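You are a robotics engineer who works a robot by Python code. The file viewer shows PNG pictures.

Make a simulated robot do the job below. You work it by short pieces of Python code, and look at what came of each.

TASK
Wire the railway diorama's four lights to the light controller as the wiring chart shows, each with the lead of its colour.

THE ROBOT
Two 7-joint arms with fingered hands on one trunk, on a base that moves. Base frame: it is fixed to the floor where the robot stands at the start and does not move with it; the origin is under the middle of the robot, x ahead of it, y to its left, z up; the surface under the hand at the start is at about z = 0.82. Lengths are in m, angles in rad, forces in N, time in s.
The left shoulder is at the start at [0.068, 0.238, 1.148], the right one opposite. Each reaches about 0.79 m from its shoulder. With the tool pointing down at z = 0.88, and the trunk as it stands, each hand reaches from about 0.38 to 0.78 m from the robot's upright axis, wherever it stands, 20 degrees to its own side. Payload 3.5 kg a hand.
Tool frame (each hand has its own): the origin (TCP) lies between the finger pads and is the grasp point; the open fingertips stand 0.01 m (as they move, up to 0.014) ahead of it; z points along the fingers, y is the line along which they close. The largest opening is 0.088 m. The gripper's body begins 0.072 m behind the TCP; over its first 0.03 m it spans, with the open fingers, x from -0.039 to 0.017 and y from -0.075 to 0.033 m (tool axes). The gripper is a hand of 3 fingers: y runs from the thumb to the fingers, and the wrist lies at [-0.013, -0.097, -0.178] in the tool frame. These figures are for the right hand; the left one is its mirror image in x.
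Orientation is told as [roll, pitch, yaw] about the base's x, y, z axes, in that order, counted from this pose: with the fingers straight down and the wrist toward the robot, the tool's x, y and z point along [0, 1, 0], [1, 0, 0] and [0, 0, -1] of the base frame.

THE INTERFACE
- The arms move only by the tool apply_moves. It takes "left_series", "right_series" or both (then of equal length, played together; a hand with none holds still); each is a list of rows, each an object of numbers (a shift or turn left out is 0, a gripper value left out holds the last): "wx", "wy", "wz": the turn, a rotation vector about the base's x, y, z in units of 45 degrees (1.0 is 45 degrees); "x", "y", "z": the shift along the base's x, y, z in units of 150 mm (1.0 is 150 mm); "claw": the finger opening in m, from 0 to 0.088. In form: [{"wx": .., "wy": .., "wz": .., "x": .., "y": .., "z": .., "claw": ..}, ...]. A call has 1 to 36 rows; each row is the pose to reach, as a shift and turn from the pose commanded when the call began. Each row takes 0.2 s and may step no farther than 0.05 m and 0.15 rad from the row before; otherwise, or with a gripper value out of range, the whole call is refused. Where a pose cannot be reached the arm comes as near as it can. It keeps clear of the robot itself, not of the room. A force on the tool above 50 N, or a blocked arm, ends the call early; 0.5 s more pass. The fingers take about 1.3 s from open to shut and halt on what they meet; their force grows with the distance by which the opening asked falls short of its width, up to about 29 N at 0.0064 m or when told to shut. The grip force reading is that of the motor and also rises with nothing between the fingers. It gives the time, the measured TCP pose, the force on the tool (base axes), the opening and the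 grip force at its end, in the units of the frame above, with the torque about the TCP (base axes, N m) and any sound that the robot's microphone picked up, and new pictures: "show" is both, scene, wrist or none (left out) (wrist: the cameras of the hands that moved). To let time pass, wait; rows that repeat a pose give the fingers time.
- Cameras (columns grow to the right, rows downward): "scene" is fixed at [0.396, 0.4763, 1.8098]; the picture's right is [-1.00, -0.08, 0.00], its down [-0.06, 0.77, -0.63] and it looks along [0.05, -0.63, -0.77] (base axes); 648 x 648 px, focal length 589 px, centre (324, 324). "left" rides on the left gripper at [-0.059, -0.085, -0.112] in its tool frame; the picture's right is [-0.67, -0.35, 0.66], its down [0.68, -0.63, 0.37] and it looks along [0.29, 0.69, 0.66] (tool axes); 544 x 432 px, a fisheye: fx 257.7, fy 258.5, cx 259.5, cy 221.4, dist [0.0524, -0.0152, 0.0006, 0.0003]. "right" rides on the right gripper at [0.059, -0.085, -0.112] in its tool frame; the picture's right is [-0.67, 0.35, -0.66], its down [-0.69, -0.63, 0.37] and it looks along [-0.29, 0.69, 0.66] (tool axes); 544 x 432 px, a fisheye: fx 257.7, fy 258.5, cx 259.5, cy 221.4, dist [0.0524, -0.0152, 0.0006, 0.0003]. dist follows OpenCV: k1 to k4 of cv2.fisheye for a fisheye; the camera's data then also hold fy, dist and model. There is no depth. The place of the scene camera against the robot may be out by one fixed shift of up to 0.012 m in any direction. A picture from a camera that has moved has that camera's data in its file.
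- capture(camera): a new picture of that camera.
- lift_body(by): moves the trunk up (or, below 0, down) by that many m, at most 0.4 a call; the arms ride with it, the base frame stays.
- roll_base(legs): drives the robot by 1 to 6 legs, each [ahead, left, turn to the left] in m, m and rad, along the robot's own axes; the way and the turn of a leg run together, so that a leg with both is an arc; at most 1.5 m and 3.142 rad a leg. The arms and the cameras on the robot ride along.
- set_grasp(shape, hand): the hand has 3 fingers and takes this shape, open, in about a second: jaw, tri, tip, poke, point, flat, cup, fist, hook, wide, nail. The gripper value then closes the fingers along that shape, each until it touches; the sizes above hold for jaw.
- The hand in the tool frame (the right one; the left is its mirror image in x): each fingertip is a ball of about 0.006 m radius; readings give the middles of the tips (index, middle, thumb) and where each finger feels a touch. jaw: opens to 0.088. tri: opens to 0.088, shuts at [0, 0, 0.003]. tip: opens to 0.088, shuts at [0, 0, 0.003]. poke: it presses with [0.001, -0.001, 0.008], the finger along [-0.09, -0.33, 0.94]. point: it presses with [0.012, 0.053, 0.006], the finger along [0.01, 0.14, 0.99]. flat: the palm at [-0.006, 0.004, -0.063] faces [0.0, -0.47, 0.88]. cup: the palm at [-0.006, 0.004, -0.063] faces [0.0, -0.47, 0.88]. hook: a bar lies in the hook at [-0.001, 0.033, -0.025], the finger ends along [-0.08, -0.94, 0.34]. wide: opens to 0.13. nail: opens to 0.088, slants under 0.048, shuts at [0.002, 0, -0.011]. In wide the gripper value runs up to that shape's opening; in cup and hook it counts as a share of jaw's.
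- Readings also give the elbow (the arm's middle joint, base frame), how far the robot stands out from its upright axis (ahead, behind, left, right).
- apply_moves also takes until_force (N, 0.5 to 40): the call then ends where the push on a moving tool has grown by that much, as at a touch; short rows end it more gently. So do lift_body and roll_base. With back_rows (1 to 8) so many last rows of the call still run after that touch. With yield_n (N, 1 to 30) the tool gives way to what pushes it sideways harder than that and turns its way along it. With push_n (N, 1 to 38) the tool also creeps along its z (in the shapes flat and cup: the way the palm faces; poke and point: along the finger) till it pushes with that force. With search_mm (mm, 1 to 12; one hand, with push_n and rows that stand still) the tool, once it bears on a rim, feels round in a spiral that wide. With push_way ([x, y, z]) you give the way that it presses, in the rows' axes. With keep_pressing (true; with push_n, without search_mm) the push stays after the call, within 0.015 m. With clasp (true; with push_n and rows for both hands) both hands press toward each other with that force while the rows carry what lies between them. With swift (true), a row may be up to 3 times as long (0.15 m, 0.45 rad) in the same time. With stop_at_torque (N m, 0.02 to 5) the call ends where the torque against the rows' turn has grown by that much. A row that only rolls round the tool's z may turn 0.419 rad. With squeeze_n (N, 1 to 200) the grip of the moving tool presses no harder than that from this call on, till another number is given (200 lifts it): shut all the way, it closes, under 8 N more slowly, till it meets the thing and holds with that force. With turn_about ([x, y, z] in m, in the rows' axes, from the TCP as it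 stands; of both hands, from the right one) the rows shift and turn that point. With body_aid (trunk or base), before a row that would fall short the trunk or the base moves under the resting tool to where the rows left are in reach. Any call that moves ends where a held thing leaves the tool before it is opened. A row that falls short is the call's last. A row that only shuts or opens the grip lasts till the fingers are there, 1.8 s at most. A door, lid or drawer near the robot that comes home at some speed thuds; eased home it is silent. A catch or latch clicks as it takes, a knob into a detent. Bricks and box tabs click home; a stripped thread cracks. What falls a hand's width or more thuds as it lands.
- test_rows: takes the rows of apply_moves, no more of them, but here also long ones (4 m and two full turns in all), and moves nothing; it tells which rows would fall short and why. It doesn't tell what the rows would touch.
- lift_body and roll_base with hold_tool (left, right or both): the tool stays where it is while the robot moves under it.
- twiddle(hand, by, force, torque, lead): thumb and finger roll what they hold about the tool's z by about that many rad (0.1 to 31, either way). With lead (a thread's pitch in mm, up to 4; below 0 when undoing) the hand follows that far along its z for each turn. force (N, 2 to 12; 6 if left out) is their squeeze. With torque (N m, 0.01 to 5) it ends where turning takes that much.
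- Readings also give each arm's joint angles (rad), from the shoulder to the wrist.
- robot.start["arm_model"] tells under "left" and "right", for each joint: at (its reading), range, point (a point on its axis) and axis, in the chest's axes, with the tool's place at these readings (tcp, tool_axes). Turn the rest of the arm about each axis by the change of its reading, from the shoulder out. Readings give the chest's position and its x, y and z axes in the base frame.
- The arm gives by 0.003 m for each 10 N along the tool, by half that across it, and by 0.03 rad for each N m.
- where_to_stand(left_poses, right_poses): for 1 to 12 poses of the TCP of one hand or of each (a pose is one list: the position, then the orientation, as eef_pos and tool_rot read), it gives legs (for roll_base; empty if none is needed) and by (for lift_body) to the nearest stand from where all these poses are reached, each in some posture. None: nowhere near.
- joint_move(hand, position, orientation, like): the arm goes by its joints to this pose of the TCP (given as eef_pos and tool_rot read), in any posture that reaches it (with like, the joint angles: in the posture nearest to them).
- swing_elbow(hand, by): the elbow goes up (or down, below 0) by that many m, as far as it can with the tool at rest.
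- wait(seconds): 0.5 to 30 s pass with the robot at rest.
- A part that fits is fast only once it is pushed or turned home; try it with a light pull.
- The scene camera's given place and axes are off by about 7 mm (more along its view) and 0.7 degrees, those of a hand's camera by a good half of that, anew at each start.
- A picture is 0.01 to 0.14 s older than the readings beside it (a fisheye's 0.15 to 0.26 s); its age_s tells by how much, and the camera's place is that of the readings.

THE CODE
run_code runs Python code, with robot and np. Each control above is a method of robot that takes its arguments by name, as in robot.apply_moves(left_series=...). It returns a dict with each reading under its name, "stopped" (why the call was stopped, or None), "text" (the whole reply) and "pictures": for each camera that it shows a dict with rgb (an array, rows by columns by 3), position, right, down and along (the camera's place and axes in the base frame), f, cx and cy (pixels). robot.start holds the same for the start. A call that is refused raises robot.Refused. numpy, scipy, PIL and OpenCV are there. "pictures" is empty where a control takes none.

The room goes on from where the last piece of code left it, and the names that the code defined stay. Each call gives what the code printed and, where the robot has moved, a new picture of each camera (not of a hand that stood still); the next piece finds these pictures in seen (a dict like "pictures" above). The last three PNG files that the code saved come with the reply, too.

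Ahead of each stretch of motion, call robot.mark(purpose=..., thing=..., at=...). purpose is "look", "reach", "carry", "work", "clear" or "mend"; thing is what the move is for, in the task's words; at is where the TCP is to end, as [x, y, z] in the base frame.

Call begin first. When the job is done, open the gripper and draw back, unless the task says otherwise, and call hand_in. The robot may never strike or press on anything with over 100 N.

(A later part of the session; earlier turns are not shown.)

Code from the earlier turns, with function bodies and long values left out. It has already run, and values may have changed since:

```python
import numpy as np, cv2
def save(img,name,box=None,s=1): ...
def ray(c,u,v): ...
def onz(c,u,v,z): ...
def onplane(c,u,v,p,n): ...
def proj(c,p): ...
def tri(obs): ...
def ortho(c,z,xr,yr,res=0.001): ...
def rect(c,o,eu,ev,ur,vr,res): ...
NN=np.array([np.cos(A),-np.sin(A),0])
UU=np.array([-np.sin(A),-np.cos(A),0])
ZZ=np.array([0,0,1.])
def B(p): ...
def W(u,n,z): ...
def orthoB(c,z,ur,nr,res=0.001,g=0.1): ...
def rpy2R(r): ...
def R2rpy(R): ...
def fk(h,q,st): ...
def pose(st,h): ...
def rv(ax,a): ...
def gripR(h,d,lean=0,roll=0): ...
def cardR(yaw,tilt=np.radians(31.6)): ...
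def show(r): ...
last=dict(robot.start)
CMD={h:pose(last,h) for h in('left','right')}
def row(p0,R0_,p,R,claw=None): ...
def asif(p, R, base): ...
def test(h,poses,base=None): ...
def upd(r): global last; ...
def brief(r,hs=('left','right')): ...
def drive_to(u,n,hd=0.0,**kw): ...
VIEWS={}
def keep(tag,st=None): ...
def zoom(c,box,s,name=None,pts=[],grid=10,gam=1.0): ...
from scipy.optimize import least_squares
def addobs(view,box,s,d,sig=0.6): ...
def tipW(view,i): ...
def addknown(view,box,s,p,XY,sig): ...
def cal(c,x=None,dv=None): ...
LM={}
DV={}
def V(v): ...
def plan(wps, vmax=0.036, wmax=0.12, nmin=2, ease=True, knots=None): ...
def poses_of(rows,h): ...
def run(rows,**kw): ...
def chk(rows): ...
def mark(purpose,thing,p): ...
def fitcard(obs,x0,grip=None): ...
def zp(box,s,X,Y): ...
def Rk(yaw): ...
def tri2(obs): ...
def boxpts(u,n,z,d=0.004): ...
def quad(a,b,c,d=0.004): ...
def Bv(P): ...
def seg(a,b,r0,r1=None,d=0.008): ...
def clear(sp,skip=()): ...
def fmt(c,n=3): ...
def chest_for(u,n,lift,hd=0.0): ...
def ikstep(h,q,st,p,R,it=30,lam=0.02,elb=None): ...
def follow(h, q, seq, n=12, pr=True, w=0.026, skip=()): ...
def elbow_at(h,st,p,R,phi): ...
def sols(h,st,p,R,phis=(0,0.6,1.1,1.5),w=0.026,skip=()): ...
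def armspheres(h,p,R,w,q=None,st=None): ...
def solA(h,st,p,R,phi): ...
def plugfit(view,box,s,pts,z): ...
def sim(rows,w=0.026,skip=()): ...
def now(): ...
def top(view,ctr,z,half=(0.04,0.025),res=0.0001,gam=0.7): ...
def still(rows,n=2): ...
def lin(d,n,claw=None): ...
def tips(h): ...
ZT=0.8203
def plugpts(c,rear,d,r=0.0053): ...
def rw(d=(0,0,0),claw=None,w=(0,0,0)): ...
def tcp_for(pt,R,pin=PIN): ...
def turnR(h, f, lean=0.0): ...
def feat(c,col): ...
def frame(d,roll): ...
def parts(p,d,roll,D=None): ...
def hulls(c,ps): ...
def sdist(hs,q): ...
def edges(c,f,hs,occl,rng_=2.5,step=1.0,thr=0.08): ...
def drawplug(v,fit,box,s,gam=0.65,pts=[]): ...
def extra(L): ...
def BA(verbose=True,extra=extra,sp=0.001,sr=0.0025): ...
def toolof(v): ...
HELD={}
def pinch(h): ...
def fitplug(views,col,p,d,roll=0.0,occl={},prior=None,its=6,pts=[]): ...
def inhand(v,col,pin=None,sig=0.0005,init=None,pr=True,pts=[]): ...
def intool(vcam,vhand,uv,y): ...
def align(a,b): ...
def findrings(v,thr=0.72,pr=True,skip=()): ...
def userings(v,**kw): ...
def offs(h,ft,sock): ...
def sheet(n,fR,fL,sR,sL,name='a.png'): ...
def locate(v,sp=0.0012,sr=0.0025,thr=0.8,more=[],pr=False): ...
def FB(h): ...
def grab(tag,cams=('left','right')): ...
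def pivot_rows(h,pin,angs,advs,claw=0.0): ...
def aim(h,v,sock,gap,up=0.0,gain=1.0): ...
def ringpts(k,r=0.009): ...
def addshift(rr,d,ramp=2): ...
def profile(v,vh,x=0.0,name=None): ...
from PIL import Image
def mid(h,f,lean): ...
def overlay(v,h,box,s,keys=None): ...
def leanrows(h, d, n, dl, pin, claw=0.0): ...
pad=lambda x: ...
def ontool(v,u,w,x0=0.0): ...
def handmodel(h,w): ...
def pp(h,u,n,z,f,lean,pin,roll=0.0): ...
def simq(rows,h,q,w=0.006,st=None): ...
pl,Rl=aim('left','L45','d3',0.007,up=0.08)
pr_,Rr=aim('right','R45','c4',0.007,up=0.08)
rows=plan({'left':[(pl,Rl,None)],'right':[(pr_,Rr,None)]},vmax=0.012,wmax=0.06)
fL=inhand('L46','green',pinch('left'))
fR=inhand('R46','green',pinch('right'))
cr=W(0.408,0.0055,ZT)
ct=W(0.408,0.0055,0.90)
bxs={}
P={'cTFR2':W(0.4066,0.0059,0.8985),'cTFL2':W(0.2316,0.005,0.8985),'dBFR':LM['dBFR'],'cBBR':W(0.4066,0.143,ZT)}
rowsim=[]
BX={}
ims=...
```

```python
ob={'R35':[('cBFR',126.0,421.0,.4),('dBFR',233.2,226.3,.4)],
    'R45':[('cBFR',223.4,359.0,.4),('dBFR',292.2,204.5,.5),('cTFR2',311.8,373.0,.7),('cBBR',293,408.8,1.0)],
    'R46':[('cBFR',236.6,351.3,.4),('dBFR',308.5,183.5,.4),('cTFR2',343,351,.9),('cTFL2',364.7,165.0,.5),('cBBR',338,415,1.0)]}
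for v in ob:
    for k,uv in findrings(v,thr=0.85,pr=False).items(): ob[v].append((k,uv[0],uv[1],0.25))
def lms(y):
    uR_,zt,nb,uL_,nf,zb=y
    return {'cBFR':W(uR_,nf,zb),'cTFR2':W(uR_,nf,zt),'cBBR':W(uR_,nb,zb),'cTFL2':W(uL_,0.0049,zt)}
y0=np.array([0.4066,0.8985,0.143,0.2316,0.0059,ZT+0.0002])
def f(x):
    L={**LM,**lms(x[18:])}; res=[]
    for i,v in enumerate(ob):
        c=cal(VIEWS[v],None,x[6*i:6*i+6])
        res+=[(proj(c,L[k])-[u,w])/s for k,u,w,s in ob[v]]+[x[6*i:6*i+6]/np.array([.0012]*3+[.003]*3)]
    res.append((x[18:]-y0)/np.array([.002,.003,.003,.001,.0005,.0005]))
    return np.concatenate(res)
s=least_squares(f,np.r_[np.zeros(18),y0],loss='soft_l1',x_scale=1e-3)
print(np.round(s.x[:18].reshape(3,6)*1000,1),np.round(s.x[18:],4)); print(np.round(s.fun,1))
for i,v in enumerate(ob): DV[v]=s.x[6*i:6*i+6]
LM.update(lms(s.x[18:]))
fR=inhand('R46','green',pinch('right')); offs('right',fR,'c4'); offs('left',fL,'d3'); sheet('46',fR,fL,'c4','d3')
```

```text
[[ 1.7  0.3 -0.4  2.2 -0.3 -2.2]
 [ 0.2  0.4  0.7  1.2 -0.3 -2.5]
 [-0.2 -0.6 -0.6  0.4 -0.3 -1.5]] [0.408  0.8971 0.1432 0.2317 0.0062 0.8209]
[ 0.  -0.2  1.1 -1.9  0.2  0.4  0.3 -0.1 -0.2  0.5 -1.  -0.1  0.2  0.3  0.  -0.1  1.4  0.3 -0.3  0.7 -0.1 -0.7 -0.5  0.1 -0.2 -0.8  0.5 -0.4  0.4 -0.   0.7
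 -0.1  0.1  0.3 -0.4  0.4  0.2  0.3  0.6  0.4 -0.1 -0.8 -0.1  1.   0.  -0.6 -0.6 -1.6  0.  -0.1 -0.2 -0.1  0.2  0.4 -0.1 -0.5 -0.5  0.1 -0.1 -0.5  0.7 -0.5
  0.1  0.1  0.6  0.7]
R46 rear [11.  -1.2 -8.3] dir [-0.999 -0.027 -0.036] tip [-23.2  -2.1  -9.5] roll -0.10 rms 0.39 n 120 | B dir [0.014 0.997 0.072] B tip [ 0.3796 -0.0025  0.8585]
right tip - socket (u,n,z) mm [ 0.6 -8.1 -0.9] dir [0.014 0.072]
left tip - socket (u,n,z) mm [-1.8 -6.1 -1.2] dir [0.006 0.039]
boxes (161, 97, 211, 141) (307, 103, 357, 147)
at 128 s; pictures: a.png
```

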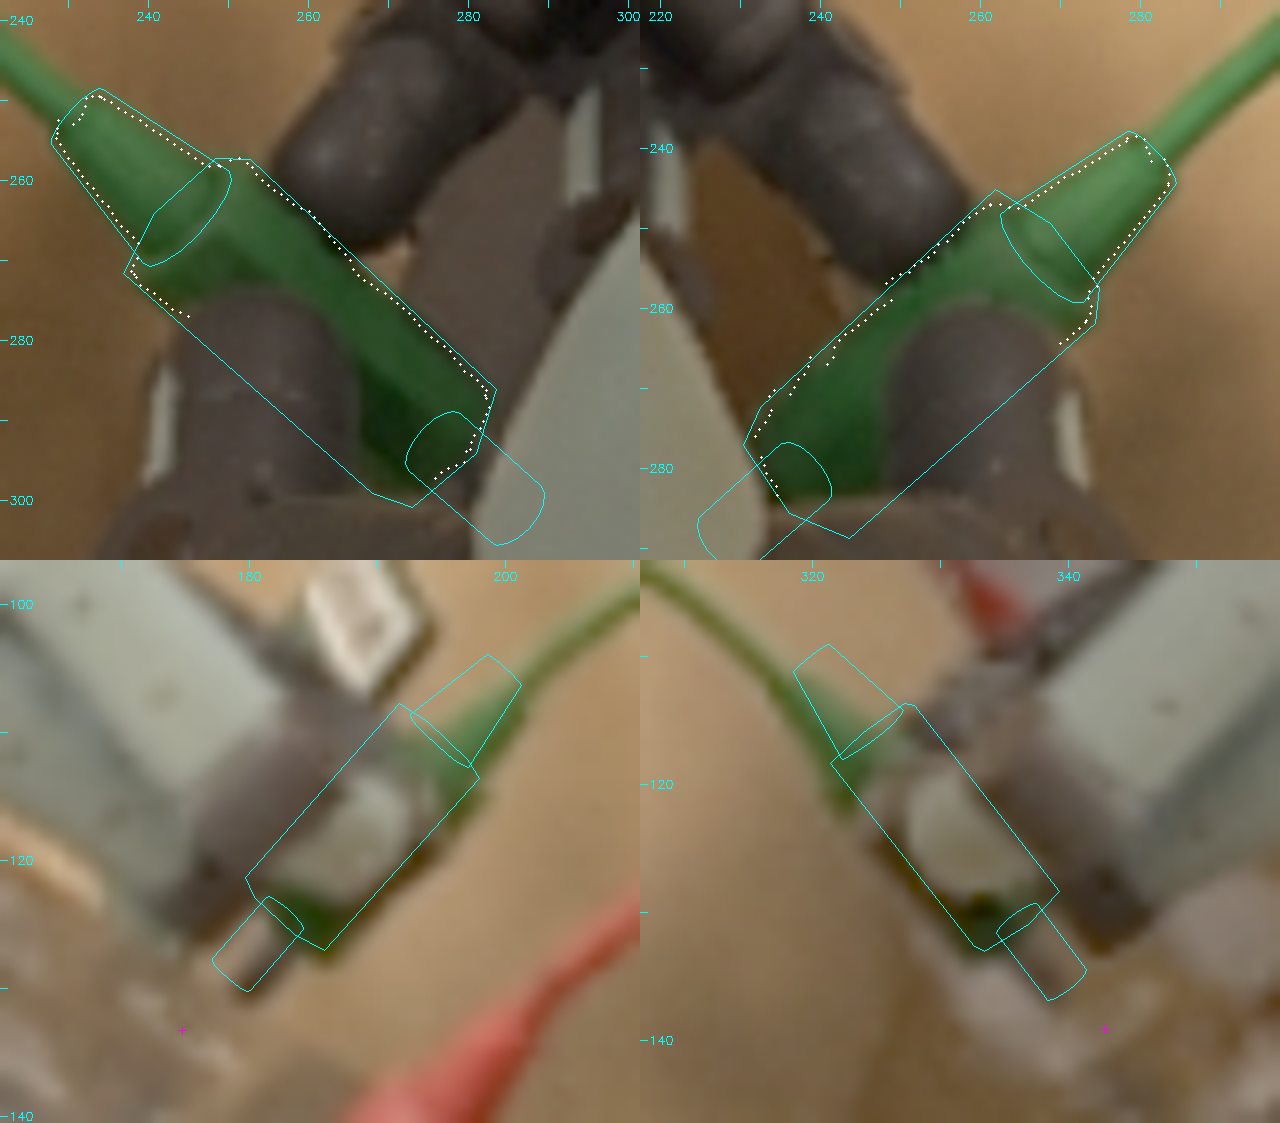

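```python
def feed(h,corr,dist,first=0.004,step=0.001):
    out=[rw(corr*0.6+NN*first*0.5,0.0),rw(corr+NN*first,0.0)]
    s=first
    while s<dist-1e-6:
        s=min(dist,s+step); out.append(rw(corr+NN*s,0.0))
    return {h+'_series':out}
mark('work','green lead into BLINK',CMD['right'][0]+0.017*NN)
r=run(feed('right',-0.0005*UU+0.0013*ZZ,0.013),until_force=4); tips('right'); print(FB('right'))
grab('47')
locate('L47',pr=False); locate('R47',pr=False)
fL=inhand('L47','green',pinch('left')); fR=inhand('R47','green',pinch('right'))
offs('left',fL,'d3'); offs('right',fR,'c4'); sheet('47',fR,fL,'c4','d3')
```

```text
t 130.7 stopped: stopped in row 11 (right hand): the force on the tool changed by as much as was asked; the commanded pose now lies on the row's line, as far along as the tool got | base [ 0.096  -0.4696] -0.003 chest [-0.0081, -0.0962, 1.1449]
  right B [ 0.3761 -0.0169  0.8495] rot [-0.036, -0.005, 1.352] F [-3.0, 0.7, -0.1] T [0.01, -0.03, -0.02] w 0.0036 g 13.8 elb [ 0.5987 -0.2457  1.1377] q [1.1, 1.382, -1.265, 1.717, 2.466, -1.052, -1.073]
  >> right joints allow a turn about the tool's z of: [0.698, -3.491]
  >> stopped in row 11 (right hand): the force on the tool changed by as much as was asked; the commanded pose now lies on the row's line, as far along as the tool got
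   right tips [[0.0031, 0.0061, -0.0101], [-0.0072, -0.0019, -0.0486], [0.0033, -0.0121, -0.0107]] touch [[0.0013, 0.0028, -0.0066], None, [0.0013, -0.0086, -0.0056]]
[ 0.  -3.1 -0.1]
L47 ['d2', 'c1'] dv [ 0.8  2.2 -0.5 -0.2  0.1  0.5] res [ 0.  0. -0.  0.]
R47 ['d4', 'c1'] dv [ 0.7 -1.5 -0.9  0.6 -0.  -1.6] res [ 0.2  0.  -0.1  0. ]
L47 rear [-10.5  -1.4  -7.3] dir [ 1.     0.008 -0.027] tip [23.7 -1.1 -8.2] roll 0.65 rms 0.46 n 105 | B dir [0.009 0.999 0.033] B tip [ 0.112  -0.0008  0.8576]
R47 rear [ 9.8  0.3 -6. ] dir [-0.971 -0.145 -0.188] tip [-23.4  -4.6 -12.4] roll -0.05 rms 0.43 n 117 | B dir [0.135 0.966 0.222] B tip [0.3818 0.0071 0.8618]
left tip - socket (u,n,z) mm [-1.8 -5.5 -1.8] dir [0.009 0.033]
right tip - socket (u,n,z) mm [2.7 1.5 2.4] dir [0.135 0.222]
boxes (156, 102, 206, 146) (302, 99, 352, 143)
at 131 s; pictures: scene, right, a.png
```

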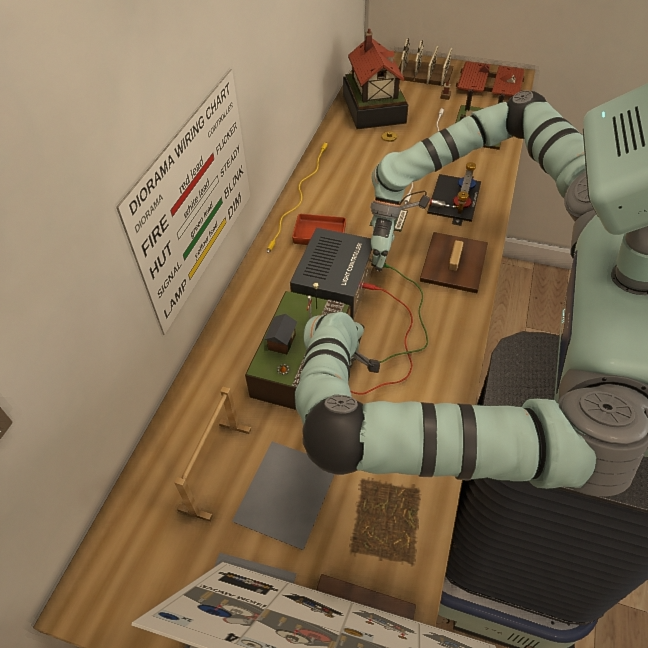

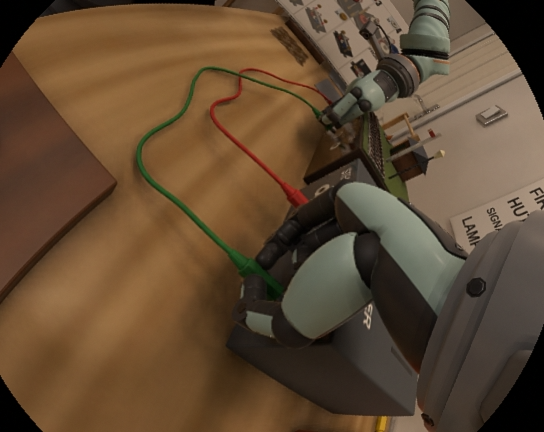

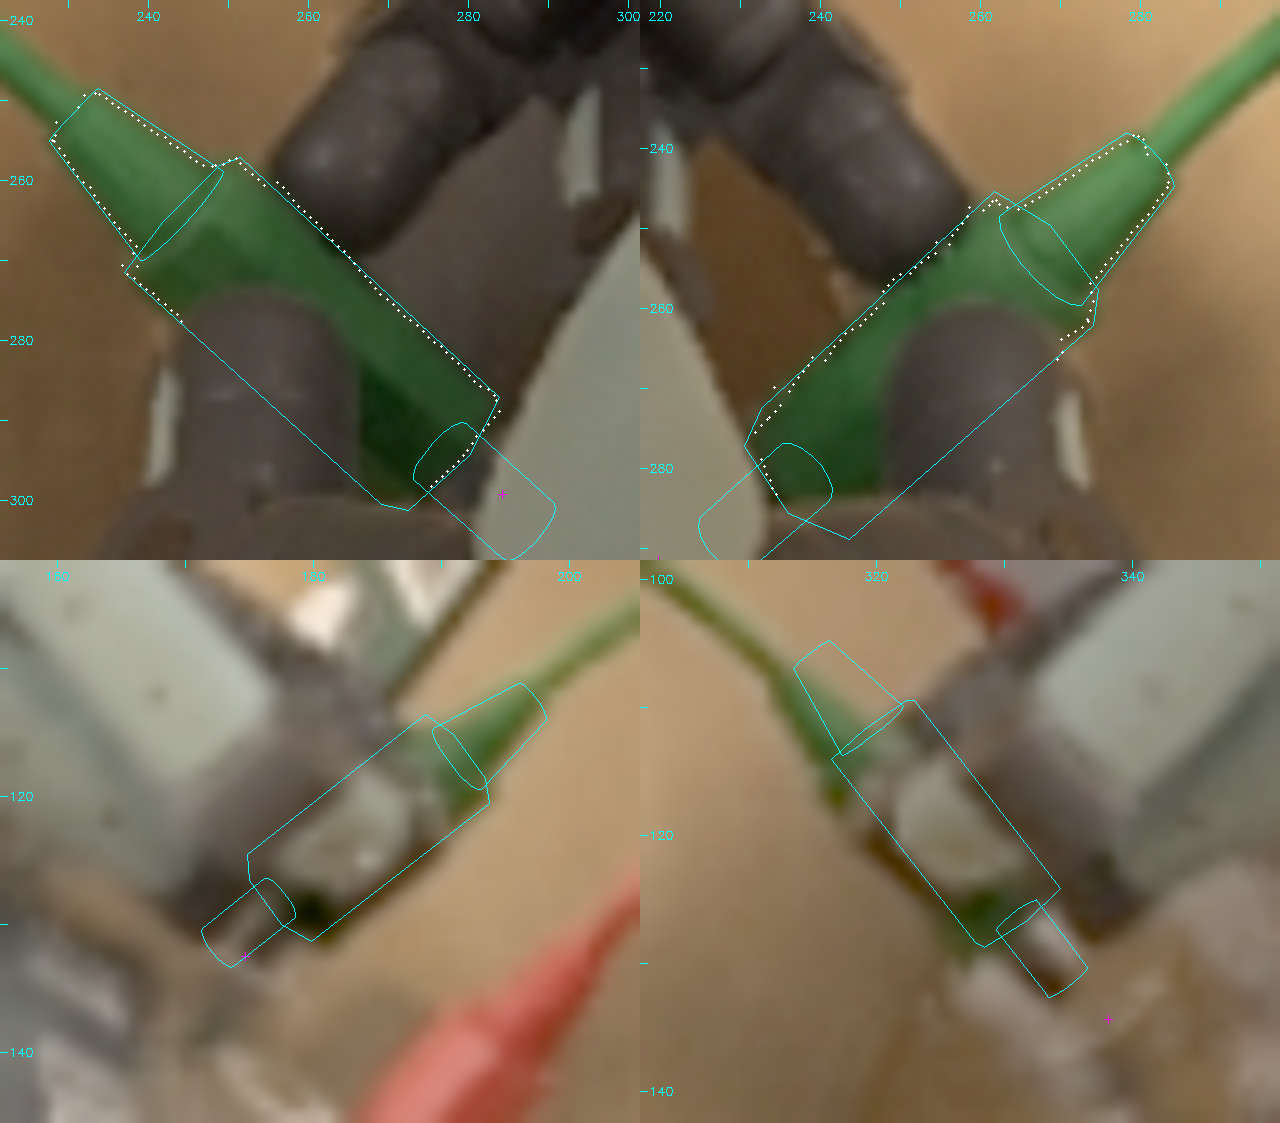

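```python
r=run({'right_series':pivot_rows('right',[0.0025,-0.002,-0.0085],[0.04,0.08,0.12,0.16,0.18],[0.0007,0.0014,0.0021,0.0028,0.0035])},until_force=5,squeeze_n=9); tips('right'); print(FB('right'))
grab('48')
locate('L48',pr=False); locate('R48',pr=False)
fL=inhand('L48','green',pinch('left')); fR=inhand('R48','green',[0.0025,-0.002,-0.0085])
offs('left',fL,'d3'); offs('right',fR,'c4'); sheet('48',fR,fL,'c4','d3')
```

```text
t 132.2 stopped: stopped in row 5 (right hand): the force on the tool changed by as much as was asked; the commanded pose now lies on the row's line, as far along as the tool got | base [ 0.096  -0.4696] -0.003 chest [-0.008, -0.0965, 1.1432]
  right B [ 0.3761 -0.0141  0.8494] rot [-0.177, -0.004, 1.348] F [-2.6, 0.2, -0.7] T [-0.01, 0.01, -0.03] w 0.0046 g 9.2 elb [ 0.6067 -0.2643  1.1369] q [1.035, 1.436, -1.225, 1.813, 2.349, -0.883, -1.15]
  >> right joints allow a turn about the tool's z of: [0.524, -3.491]
  >> stopped in row 5 (right hand): the force on the tool changed by as much as was asked; the commanded pose now lies on the row's line, as far along as the tool got
   right tips [[0.0026, 0.0074, -0.0101], [-0.0072, -0.0019, -0.0486], [0.0033, -0.0121, -0.0107]] touch [[0.0012, 0.0029, -0.0068], None, [0.0006, -0.0083, -0.0059]]
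[ 0.4 -2.6 -0.7]
L48 ['d2', 'c1', 'c3'] dv [ 0.8  2.5 -0.4 -1.5  0.4  0.1] res [ 0.   0.   0.1  0.2 -0.2 -0.2]
R48 ['d4', 'c1'] dv [ 1.1 -1.4 -0.5  1.1 -0.2 -2.3] res [ 0.3  0.1 -0.2  0. ]
L48 rear [-10.6  -2.4  -7.9] dir [ 0.997  0.069 -0.021] tip [23.5  0.  -8.6] roll 0.36 rms 0.47 n 101 | B dir [0.07  0.997 0.026] B tip [ 0.113  -0.0012  0.8582]
R48 rear [12.8 -0.3 -7.7] dir [-0.986 -0.133 -0.097] tip [-20.9  -4.9 -11. ] roll 0.50 rms 0.52 n 113 | B dir [0.127 0.955 0.268] B tip [0.382  0.006  0.8634]
left tip - socket (u,n,z) mm [-0.8 -5.9 -1.2] dir [0.07  0.026]
right tip - socket (u,n,z) mm [3.  0.3 4. ] dir [0.127 0.268]
boxes (156, 101, 206, 145) (302, 97, 352, 141)
at 132 s; pictures: scene, right, a.png
```

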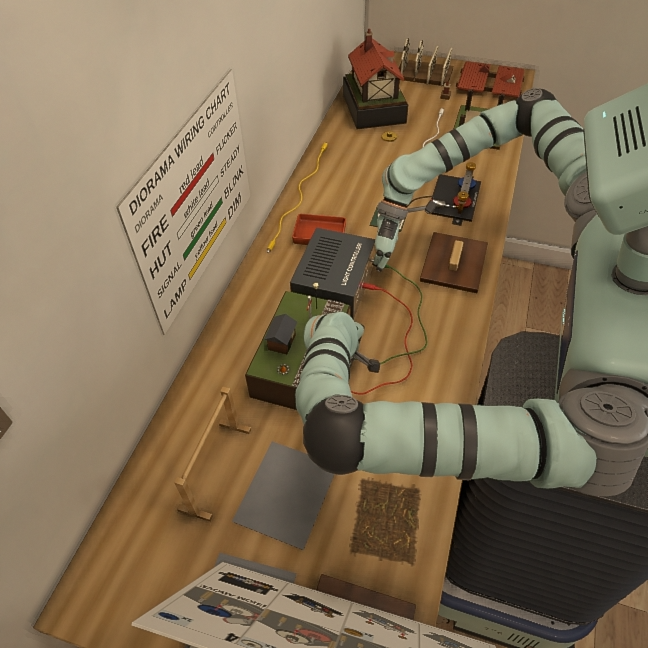

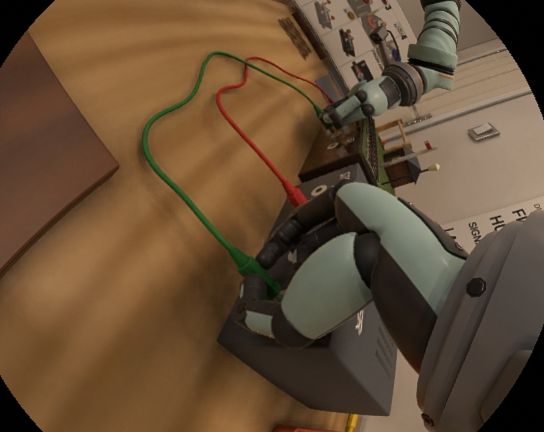

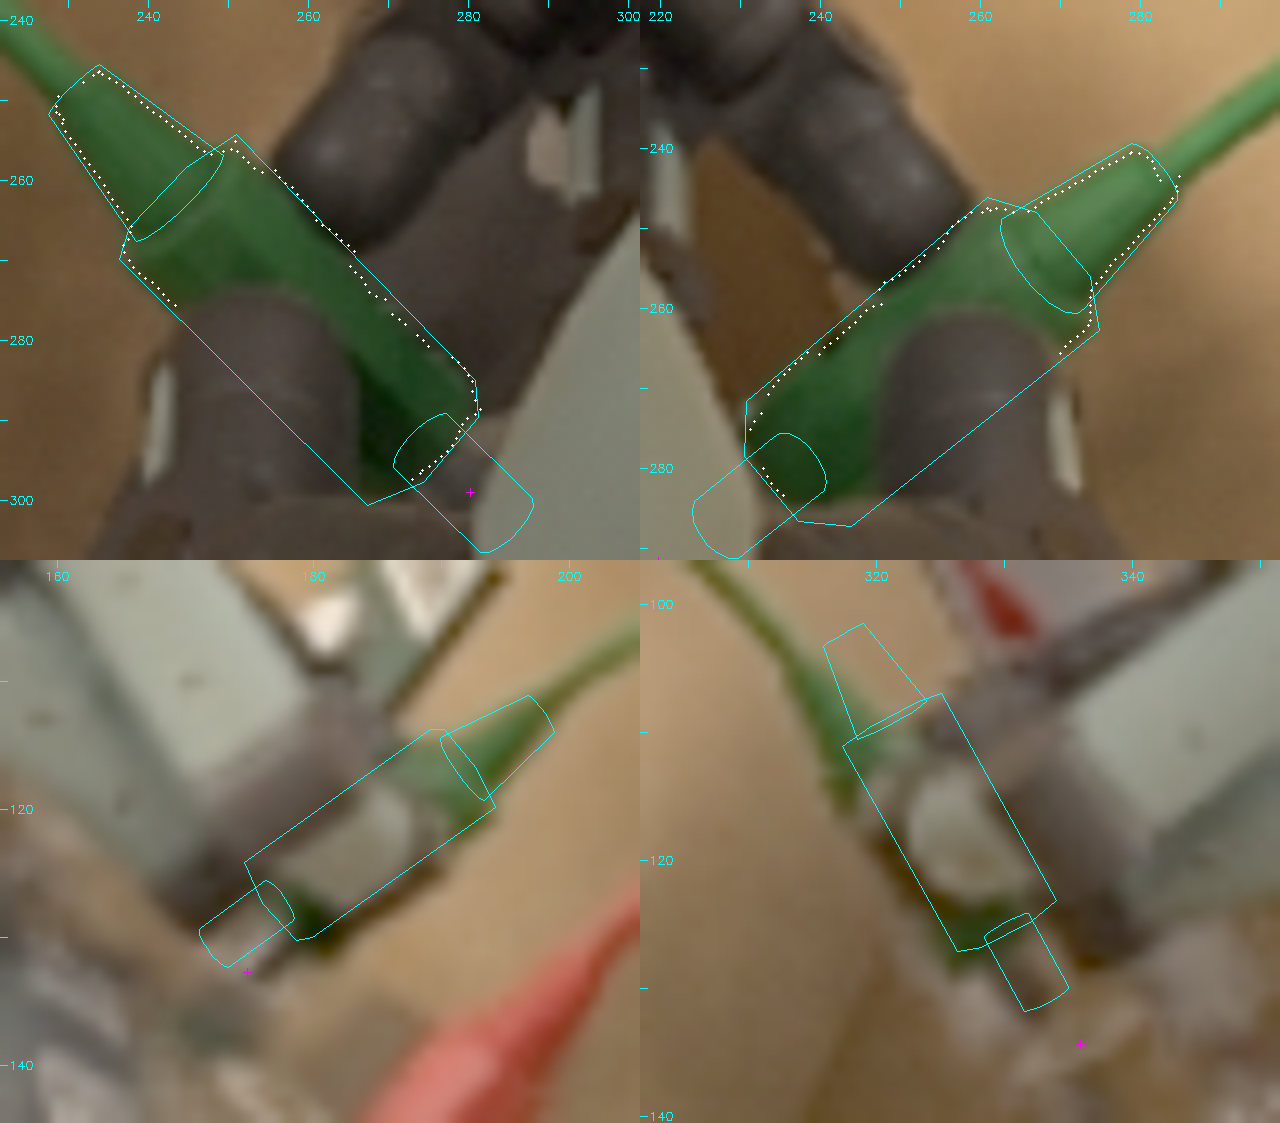

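```python
bx=(156,101,206,145)
ptsR=[('L48',-0.0103,zp(bx,12.8,541,702-560),0.25),('L48',0.029,zp(bx,12.8,270,943-560),0.25)]
fR=inhand('R48','green',[0.0025,-0.002,-0.0075],sig=0.002,pts=ptsR); offs('right',fR,'c4')
pin_=fR[0]+0.009*fR[1]; print('pinch - axis',np.round((B(pin_)-B(LM['c4']))*1000,1))
bx=(302,97,352,141)
ptsL=[('R48',-0.0103,zp(bx,12.8,797-640,660-560),0.25),('R48',0.029,zp(bx,12.8,1035-640,962-560),0.25)]
fL=inhand('L48','green',pinch('left'),sig=0.002,pts=ptsL); offs('left',fL,'d3')
sheet('48',fR,fL,'c4','d3')
```

```text
R48 rear [12.6 -0.7 -8. ] dir [-0.998 -0.066 -0.002] tip [-21.6  -3.   -8.1] roll -0.06 rms 0.69 n 113 | B dir [0.06  0.982 0.177] B tip [0.3801 0.0071 0.8607]
right tip - socket (u,n,z) mm [1.  1.5 1.3] dir [0.06  0.177]
pinch - axis [ -0.5 -23.3  -3.2]
L48 rear [-9.6 -0.2 -5.2] dir [ 0.99  -0.018 -0.14 ] tip [24.3 -0.8 -9.9] roll 0.31 rms 0.65 n 100 | B dir [-0.017  0.989  0.146] B tip [ 0.1122 -0.0005  0.8595]
left tip - socket (u,n,z) mm [-1.6 -5.2  0.1] dir [-0.017  0.146]
boxes (157, 102, 207, 146) (302, 98, 352, 142)
at 132 s; pictures: a.png
```

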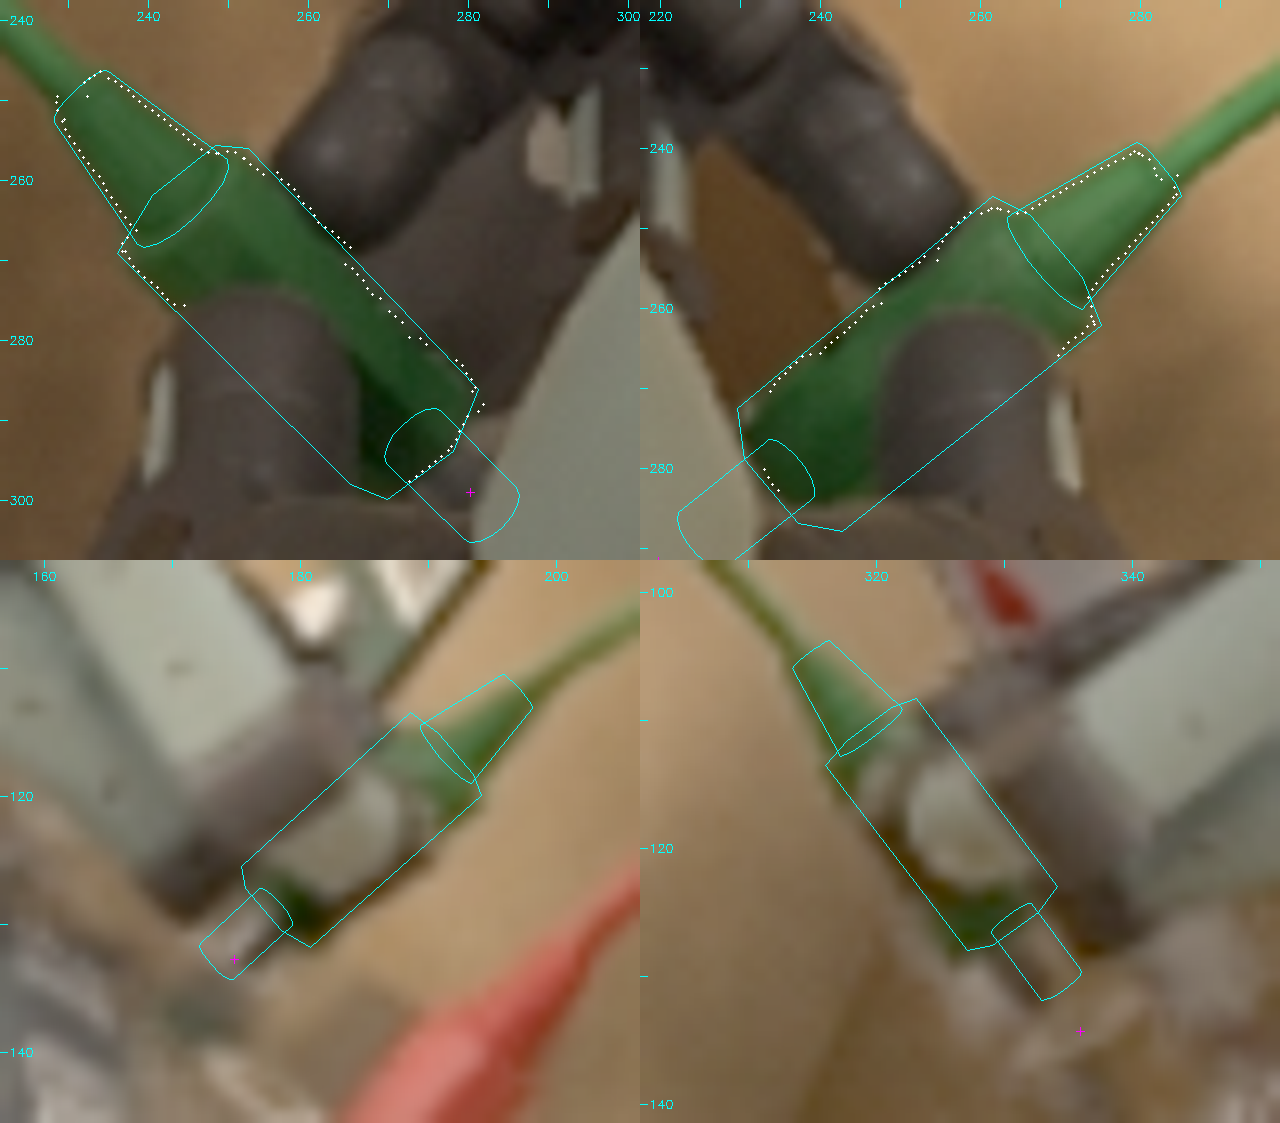

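```python
rr=[rw(ZZ*z+NN*n+UU*u,0.0) for z,n,u in ((0.0013,0.0006,0.0003),(0.0026,0.0012,0.0006),(0.0038,0.0018,0.0008),(0.0038,0.0028,0.0008),(0.0038,0.0038,0.0008))]
r=run({'right_series':rr},until_force=5,squeeze_n=12); tips('right'); print(FB('right'))
grab('49')
locate('L49',pr=False); locate('R49',pr=False)
fR=inhand('R49','green',[0.0025,-0.002,-0.008]); fL=inhand('L49','green',pinch('left'))
offs('left',fL,'d3'); offs('right',fR,'c4'); sheet('49',fR,fL,'c4','d3')
```

```text
t 133.5 stopped: None | base [ 0.0961 -0.4697] -0.003 chest [-0.0098, -0.0976, 1.1448]
  right B [ 0.3791 -0.0111  0.8533] rot [-0.196, 0.0, 1.348] F [-6.1, -0.3, 0.1] T [0.02, -0.06, -0.05] w 0.0042 g 12.2 elb [ 0.6077 -0.2656  1.139 ] q [1.035, 1.442, -1.215, 1.813, 2.344, -0.878, -1.157]
  >> right joints allow a turn about the tool's z of: [0.524, -3.491]
   right tips [[0.0049, 0.0065, -0.0097], [-0.0072, -0.0019, -0.0486], [0.0033, -0.0121, -0.0107]] touch [[0.0063, 0.0032, -0.0074], None, [0.0009, -0.0084, -0.0063]]
[ 1.7 -5.9  0.1]
L49 ['d2', 'c1', 'c3'] dv [ 1.   2.9  0.4 -1.2  0.2 -0.9] res [-0.   0.   0.1  0.2 -0.1 -0.3]
R49 ['d4'] dv [-0.1 -0.2 -1.1 -0.8  0.2  0. ] res [-0.  0.]
R49 rear [13.4 -2.2 -9.8] dir [-0.988  0.041  0.146] tip [-20.4  -0.7  -4.8] roll -0.12 rms 0.52 n 113 | B dir [-0.051  0.997  0.05 ] B tip [0.3799 0.0079 0.8609]
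L49 rear [-10.6  -3.2  -7.8] dir [ 0.989  0.143 -0.027] tip [23.3  1.7 -8.7] roll 0.10 rms 0.39 n 94 | B dir [0.145 0.989 0.033] B tip [ 0.1146 -0.0016  0.8593]
left tip - socket (u,n,z) mm [ 0.7 -6.3 -0.1] dir [0.145 0.033]
right tip - socket (u,n,z) mm [0.8 2.3 1.5] dir [-0.051  0.05 ]
boxes (155, 101, 205, 145) (299, 95, 349, 139)
at 134 s; pictures: scene, right, a.png
```

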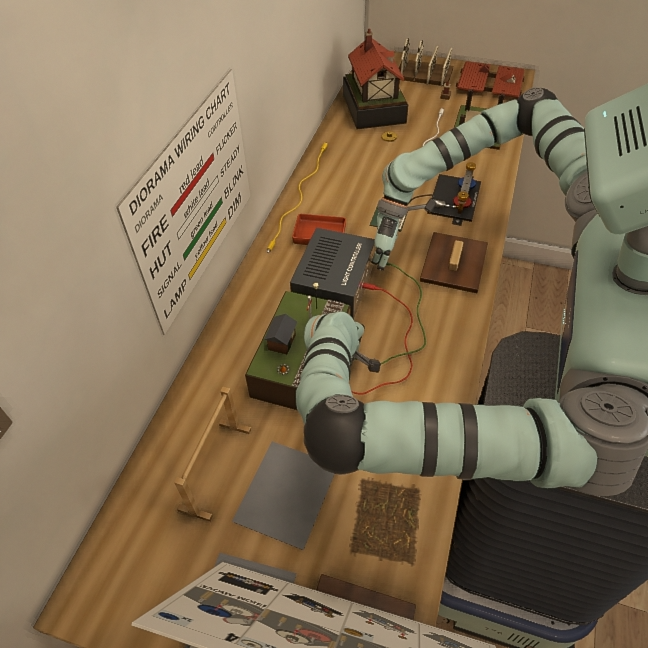

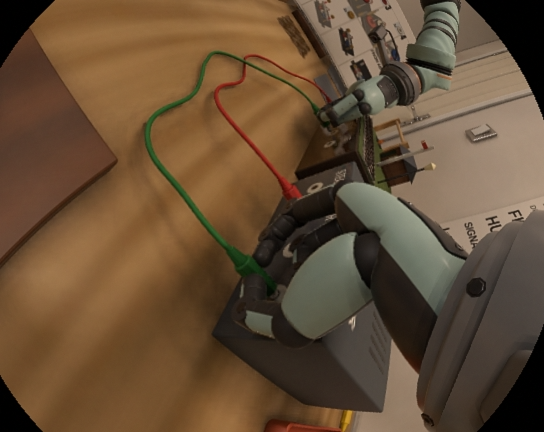

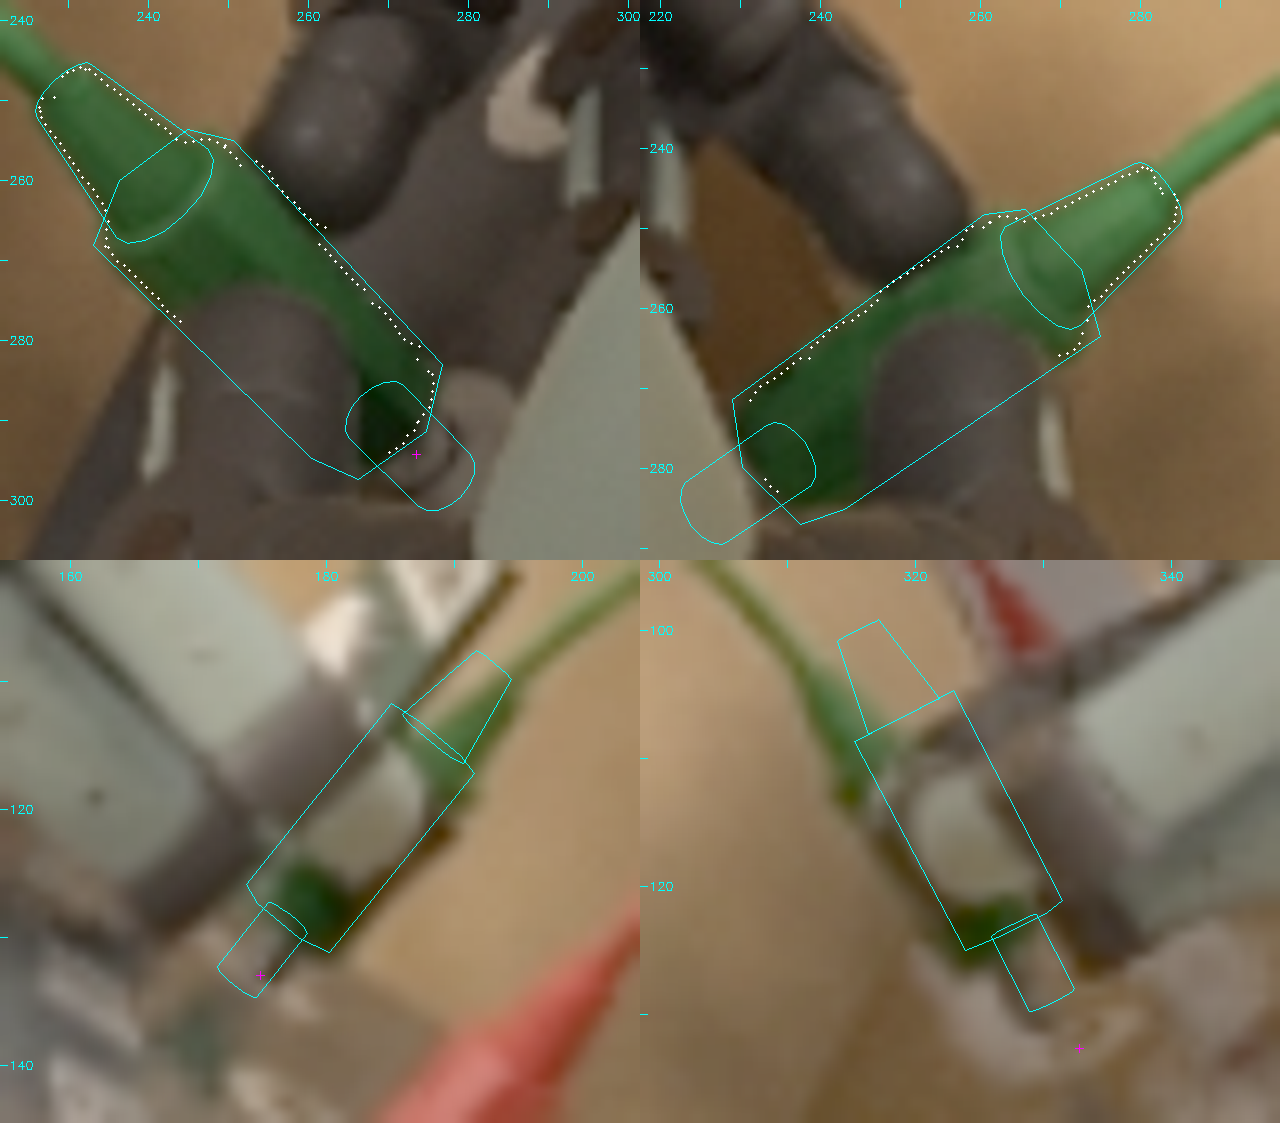

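```python
rr=pivot_rows('right',[0.003,-0.002,-0.0085],[0.015,0.03,0.045,0.06,0.075,0.09,0.1,0.1,0.1,0.1],[0.0005,0.001,0.002,0.003,0.004,0.005,0.006,0.007,0.008,0.009])
addshift(rr,-0.001*UU)
r=run({'right_series':rr},until_force=10,squeeze_n=26); tips('right'); print(FB('right'))
grab('50')
locate('L50',pr=False); locate('R50',pr=False)
fR=inhand('R50','green',[0.0025,-0.002,-0.008]); fL=inhand('L50','green',pinch('left'))
offs('left',fL,'d3'); offs('right',fR,'c4'); sheet('50',fR,fL,'c4','d3')
```

```text
t 135.9 stopped: None | base [ 0.0961 -0.4697] -0.003 chest [-0.0113, -0.0972, 1.1443]
  right B [ 0.3769 -0.0049  0.8549] rot [-0.289, -0.006, 1.351] F [-13.5, 1.6, 1.5] T [0.04, -0.04, -0.06] w 0.0022 g 25.9 elb [ 0.6094 -0.272   1.1389] q [0.997, 1.452, -1.187, 1.845, 2.279, -0.778, -1.218]
  >> right joints allow a turn about the tool's z of: [0.349, -3.665]
   right tips [[0.003, 0.006, -0.0107], [-0.0072, -0.0019, -0.0486], [0.0054, -0.0121, -0.0094]] touch [[0.004, 0.0021, -0.0073], None, [0.0041, -0.0087, -0.0054]]
[  1.5 -13.5   1.5]
L50 ['d2', 'c1', 'c3'] dv [ 1.7  2.3 -0.7 -1.1  0.3  0.3] res [ 0.  -0.  -0.   0.5 -0.  -0.3]
R50 ['d4', 'c1'] dv [ 0.6 -0.7 -0.6  0.6 -0.1 -1.9] res [ 0.2  0.1 -0.1 -0. ]
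R50 rear [11.1 -2.2 -7.1] dir [-0.985 -0.16   0.058] tip [-22.6  -7.7  -5.2] roll 0.26 rms 0.74 n 49 | B dir [0.152 0.963 0.225] B tip [0.385  0.0162 0.8656]
L50 rear [-10.   -1.8  -7.4] dir [ 0.994  0.094 -0.056] tip [24.   1.5 -9.3] roll 0.64 rms 0.41 n 103 | B dir [0.095 0.994 0.062] B tip [ 0.1158 -0.0008  0.8569]
left tip - socket (u,n,z) mm [ 2.  -5.5 -2.5] dir [0.095 0.062]
right tip - socket (u,n,z) mm [ 5.9 10.6  6.2] dir [0.152 0.225]
boxes (150, 106, 200, 150) (295, 94, 345, 138)
at 136 s; pictures: scene, right, a.png
```

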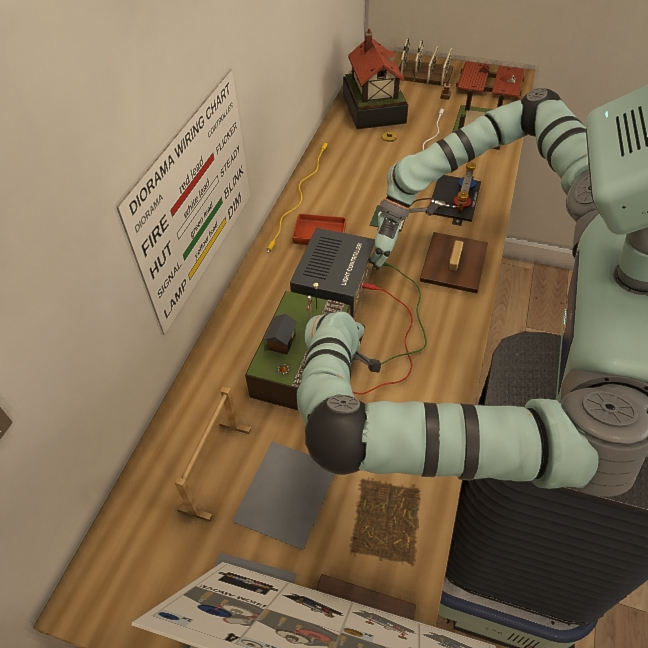

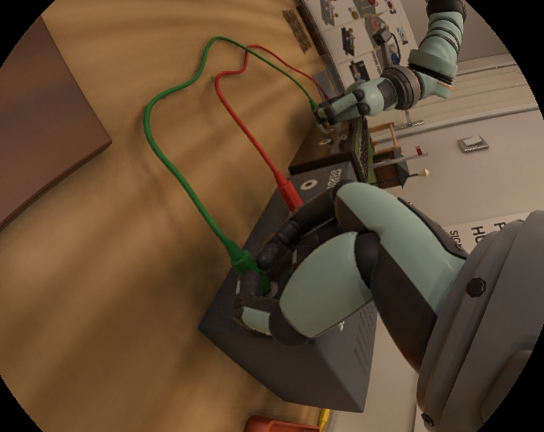

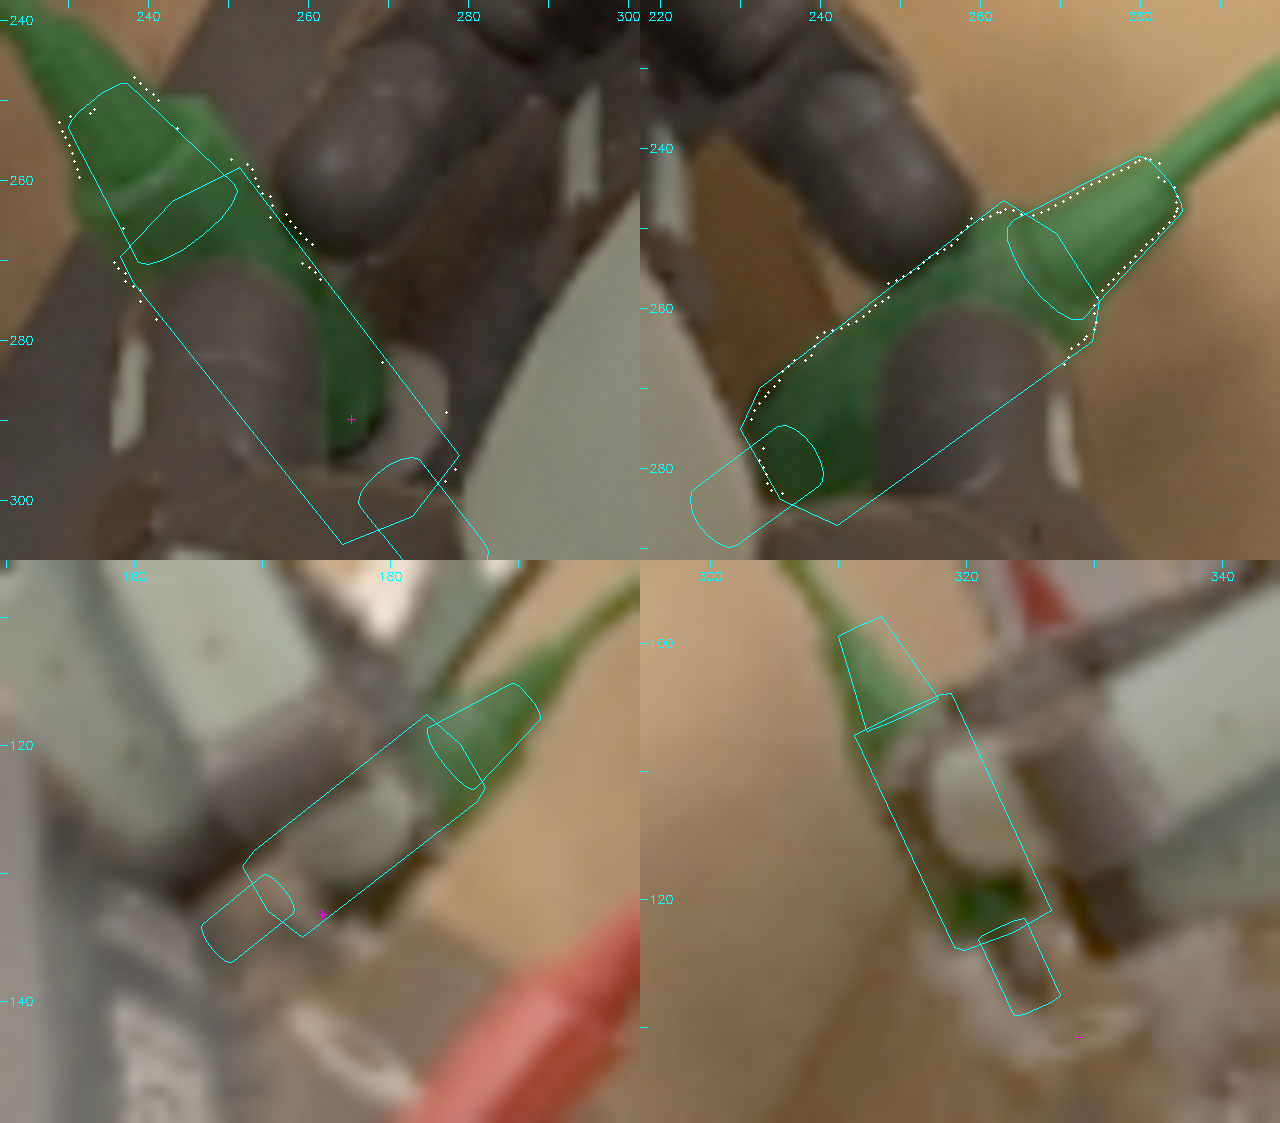

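```python
print(last['text'])
fR=inhand('R50','green',[0.004,-0.003,-0.008],init=(np.array([0.017,-0.003,-0.0115]),np.array([-0.96,0,0.28]))); offs('right',fR,'c4')
a=drawplug('R50',fR,(210,225,300,310),8,pts=[LM['c4']]); b=zoom(V('R50'),(210,225,300,310),8,gam=0.55)
Image.fromarray(np.hstack([a,b])).save('a.png')
a=zoom(V('L50'),(160,105,205,160),14,gam=0.55,pts=[LM['c4'],LM['c3'],LM['c2']]); 
Image.fromarray(a).save('b.png')
```

```text
clock: 135.9
left_eef_pos: [0.4044, -0.2126, 0.8481]
left_tool_rot: [0.006, 0.002, -1.804]
left_ft_force: [0.2, -0.4, -0.2]
left_torque: [0.02, 0.0, -0.01]
left_width: 0.0041
left_finger_force: 6.5
left_shape: nail
left_fingertips: [[-0.0028, 0.0075, -0.0096], [0.0073, -0.0019, -0.0489], [-0.0018, -0.0106, -0.0112]]
left_touch: [[-0.0033, 0.0047, -0.0089], -, [-0.0005, -0.0066, -0.0068]]
left_joint angles: [1.655, 0.71, -1.749, 1.707, 2.011, -0.552, -0.332]
left_elbow: [0.4058, 0.1319, 1.1591]
right_eef_pos: [0.365, -0.4704, 0.8549]
right_tool_rot: [-0.289, -0.006, 1.351]
right_ft_force: [-13.5, 1.6, 1.5]
right_torque: [0.04, -0.04, -0.06]
right_width: 0.0022
right_finger_force: 25.9
right_shape: nail
right_fingertips: [[0.003, 0.006, -0.0107], [-0.0072, -0.0019, -0.0486], [0.0054, -0.0121, -0.0094]]
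right_touch: [[0.004, 0.0021, -0.0073], -, [0.0041, -0.0087, -0.0054]]
right_joint angles: [0.997, 1.452, -1.187, 1.845, 2.279, -0.778, -1.218]
right_elbow: [0.0516, -0.6352, 1.1389]
right joints allow a turn about the tool's z of: [0.349, -3.665]
trunk travel left (down, up): [-0.222, 0.233]
robot x, y, heading: [-0.0228, -0.0902, -0.235]
stands out: [0.51, 0.257, 0.387, 0.582]
chest position: [-0.0113, -0.0972, 1.1443]
chest axes: [[0.9627, -0.2287, -0.1444], [0.2314, 0.9729, 0.0014], [0.1402, -0.0348, 0.9895]]
R50 rear [ 19.1  -4.5 -12.2] dir [-0.952  0.063  0.3  ] tip [-13.4  -2.4  -2. ] roll -0.53 rms 0.51 n 88 | B dir [-0.074  0.997 -0.016] B tip [0.3797 0.0082 0.86  ]
right tip - socket (u,n,z) mm [0.6 2.6 0.6] dir [-0.074 -0.016]
at 136 s; pictures: a.png, b.png
```

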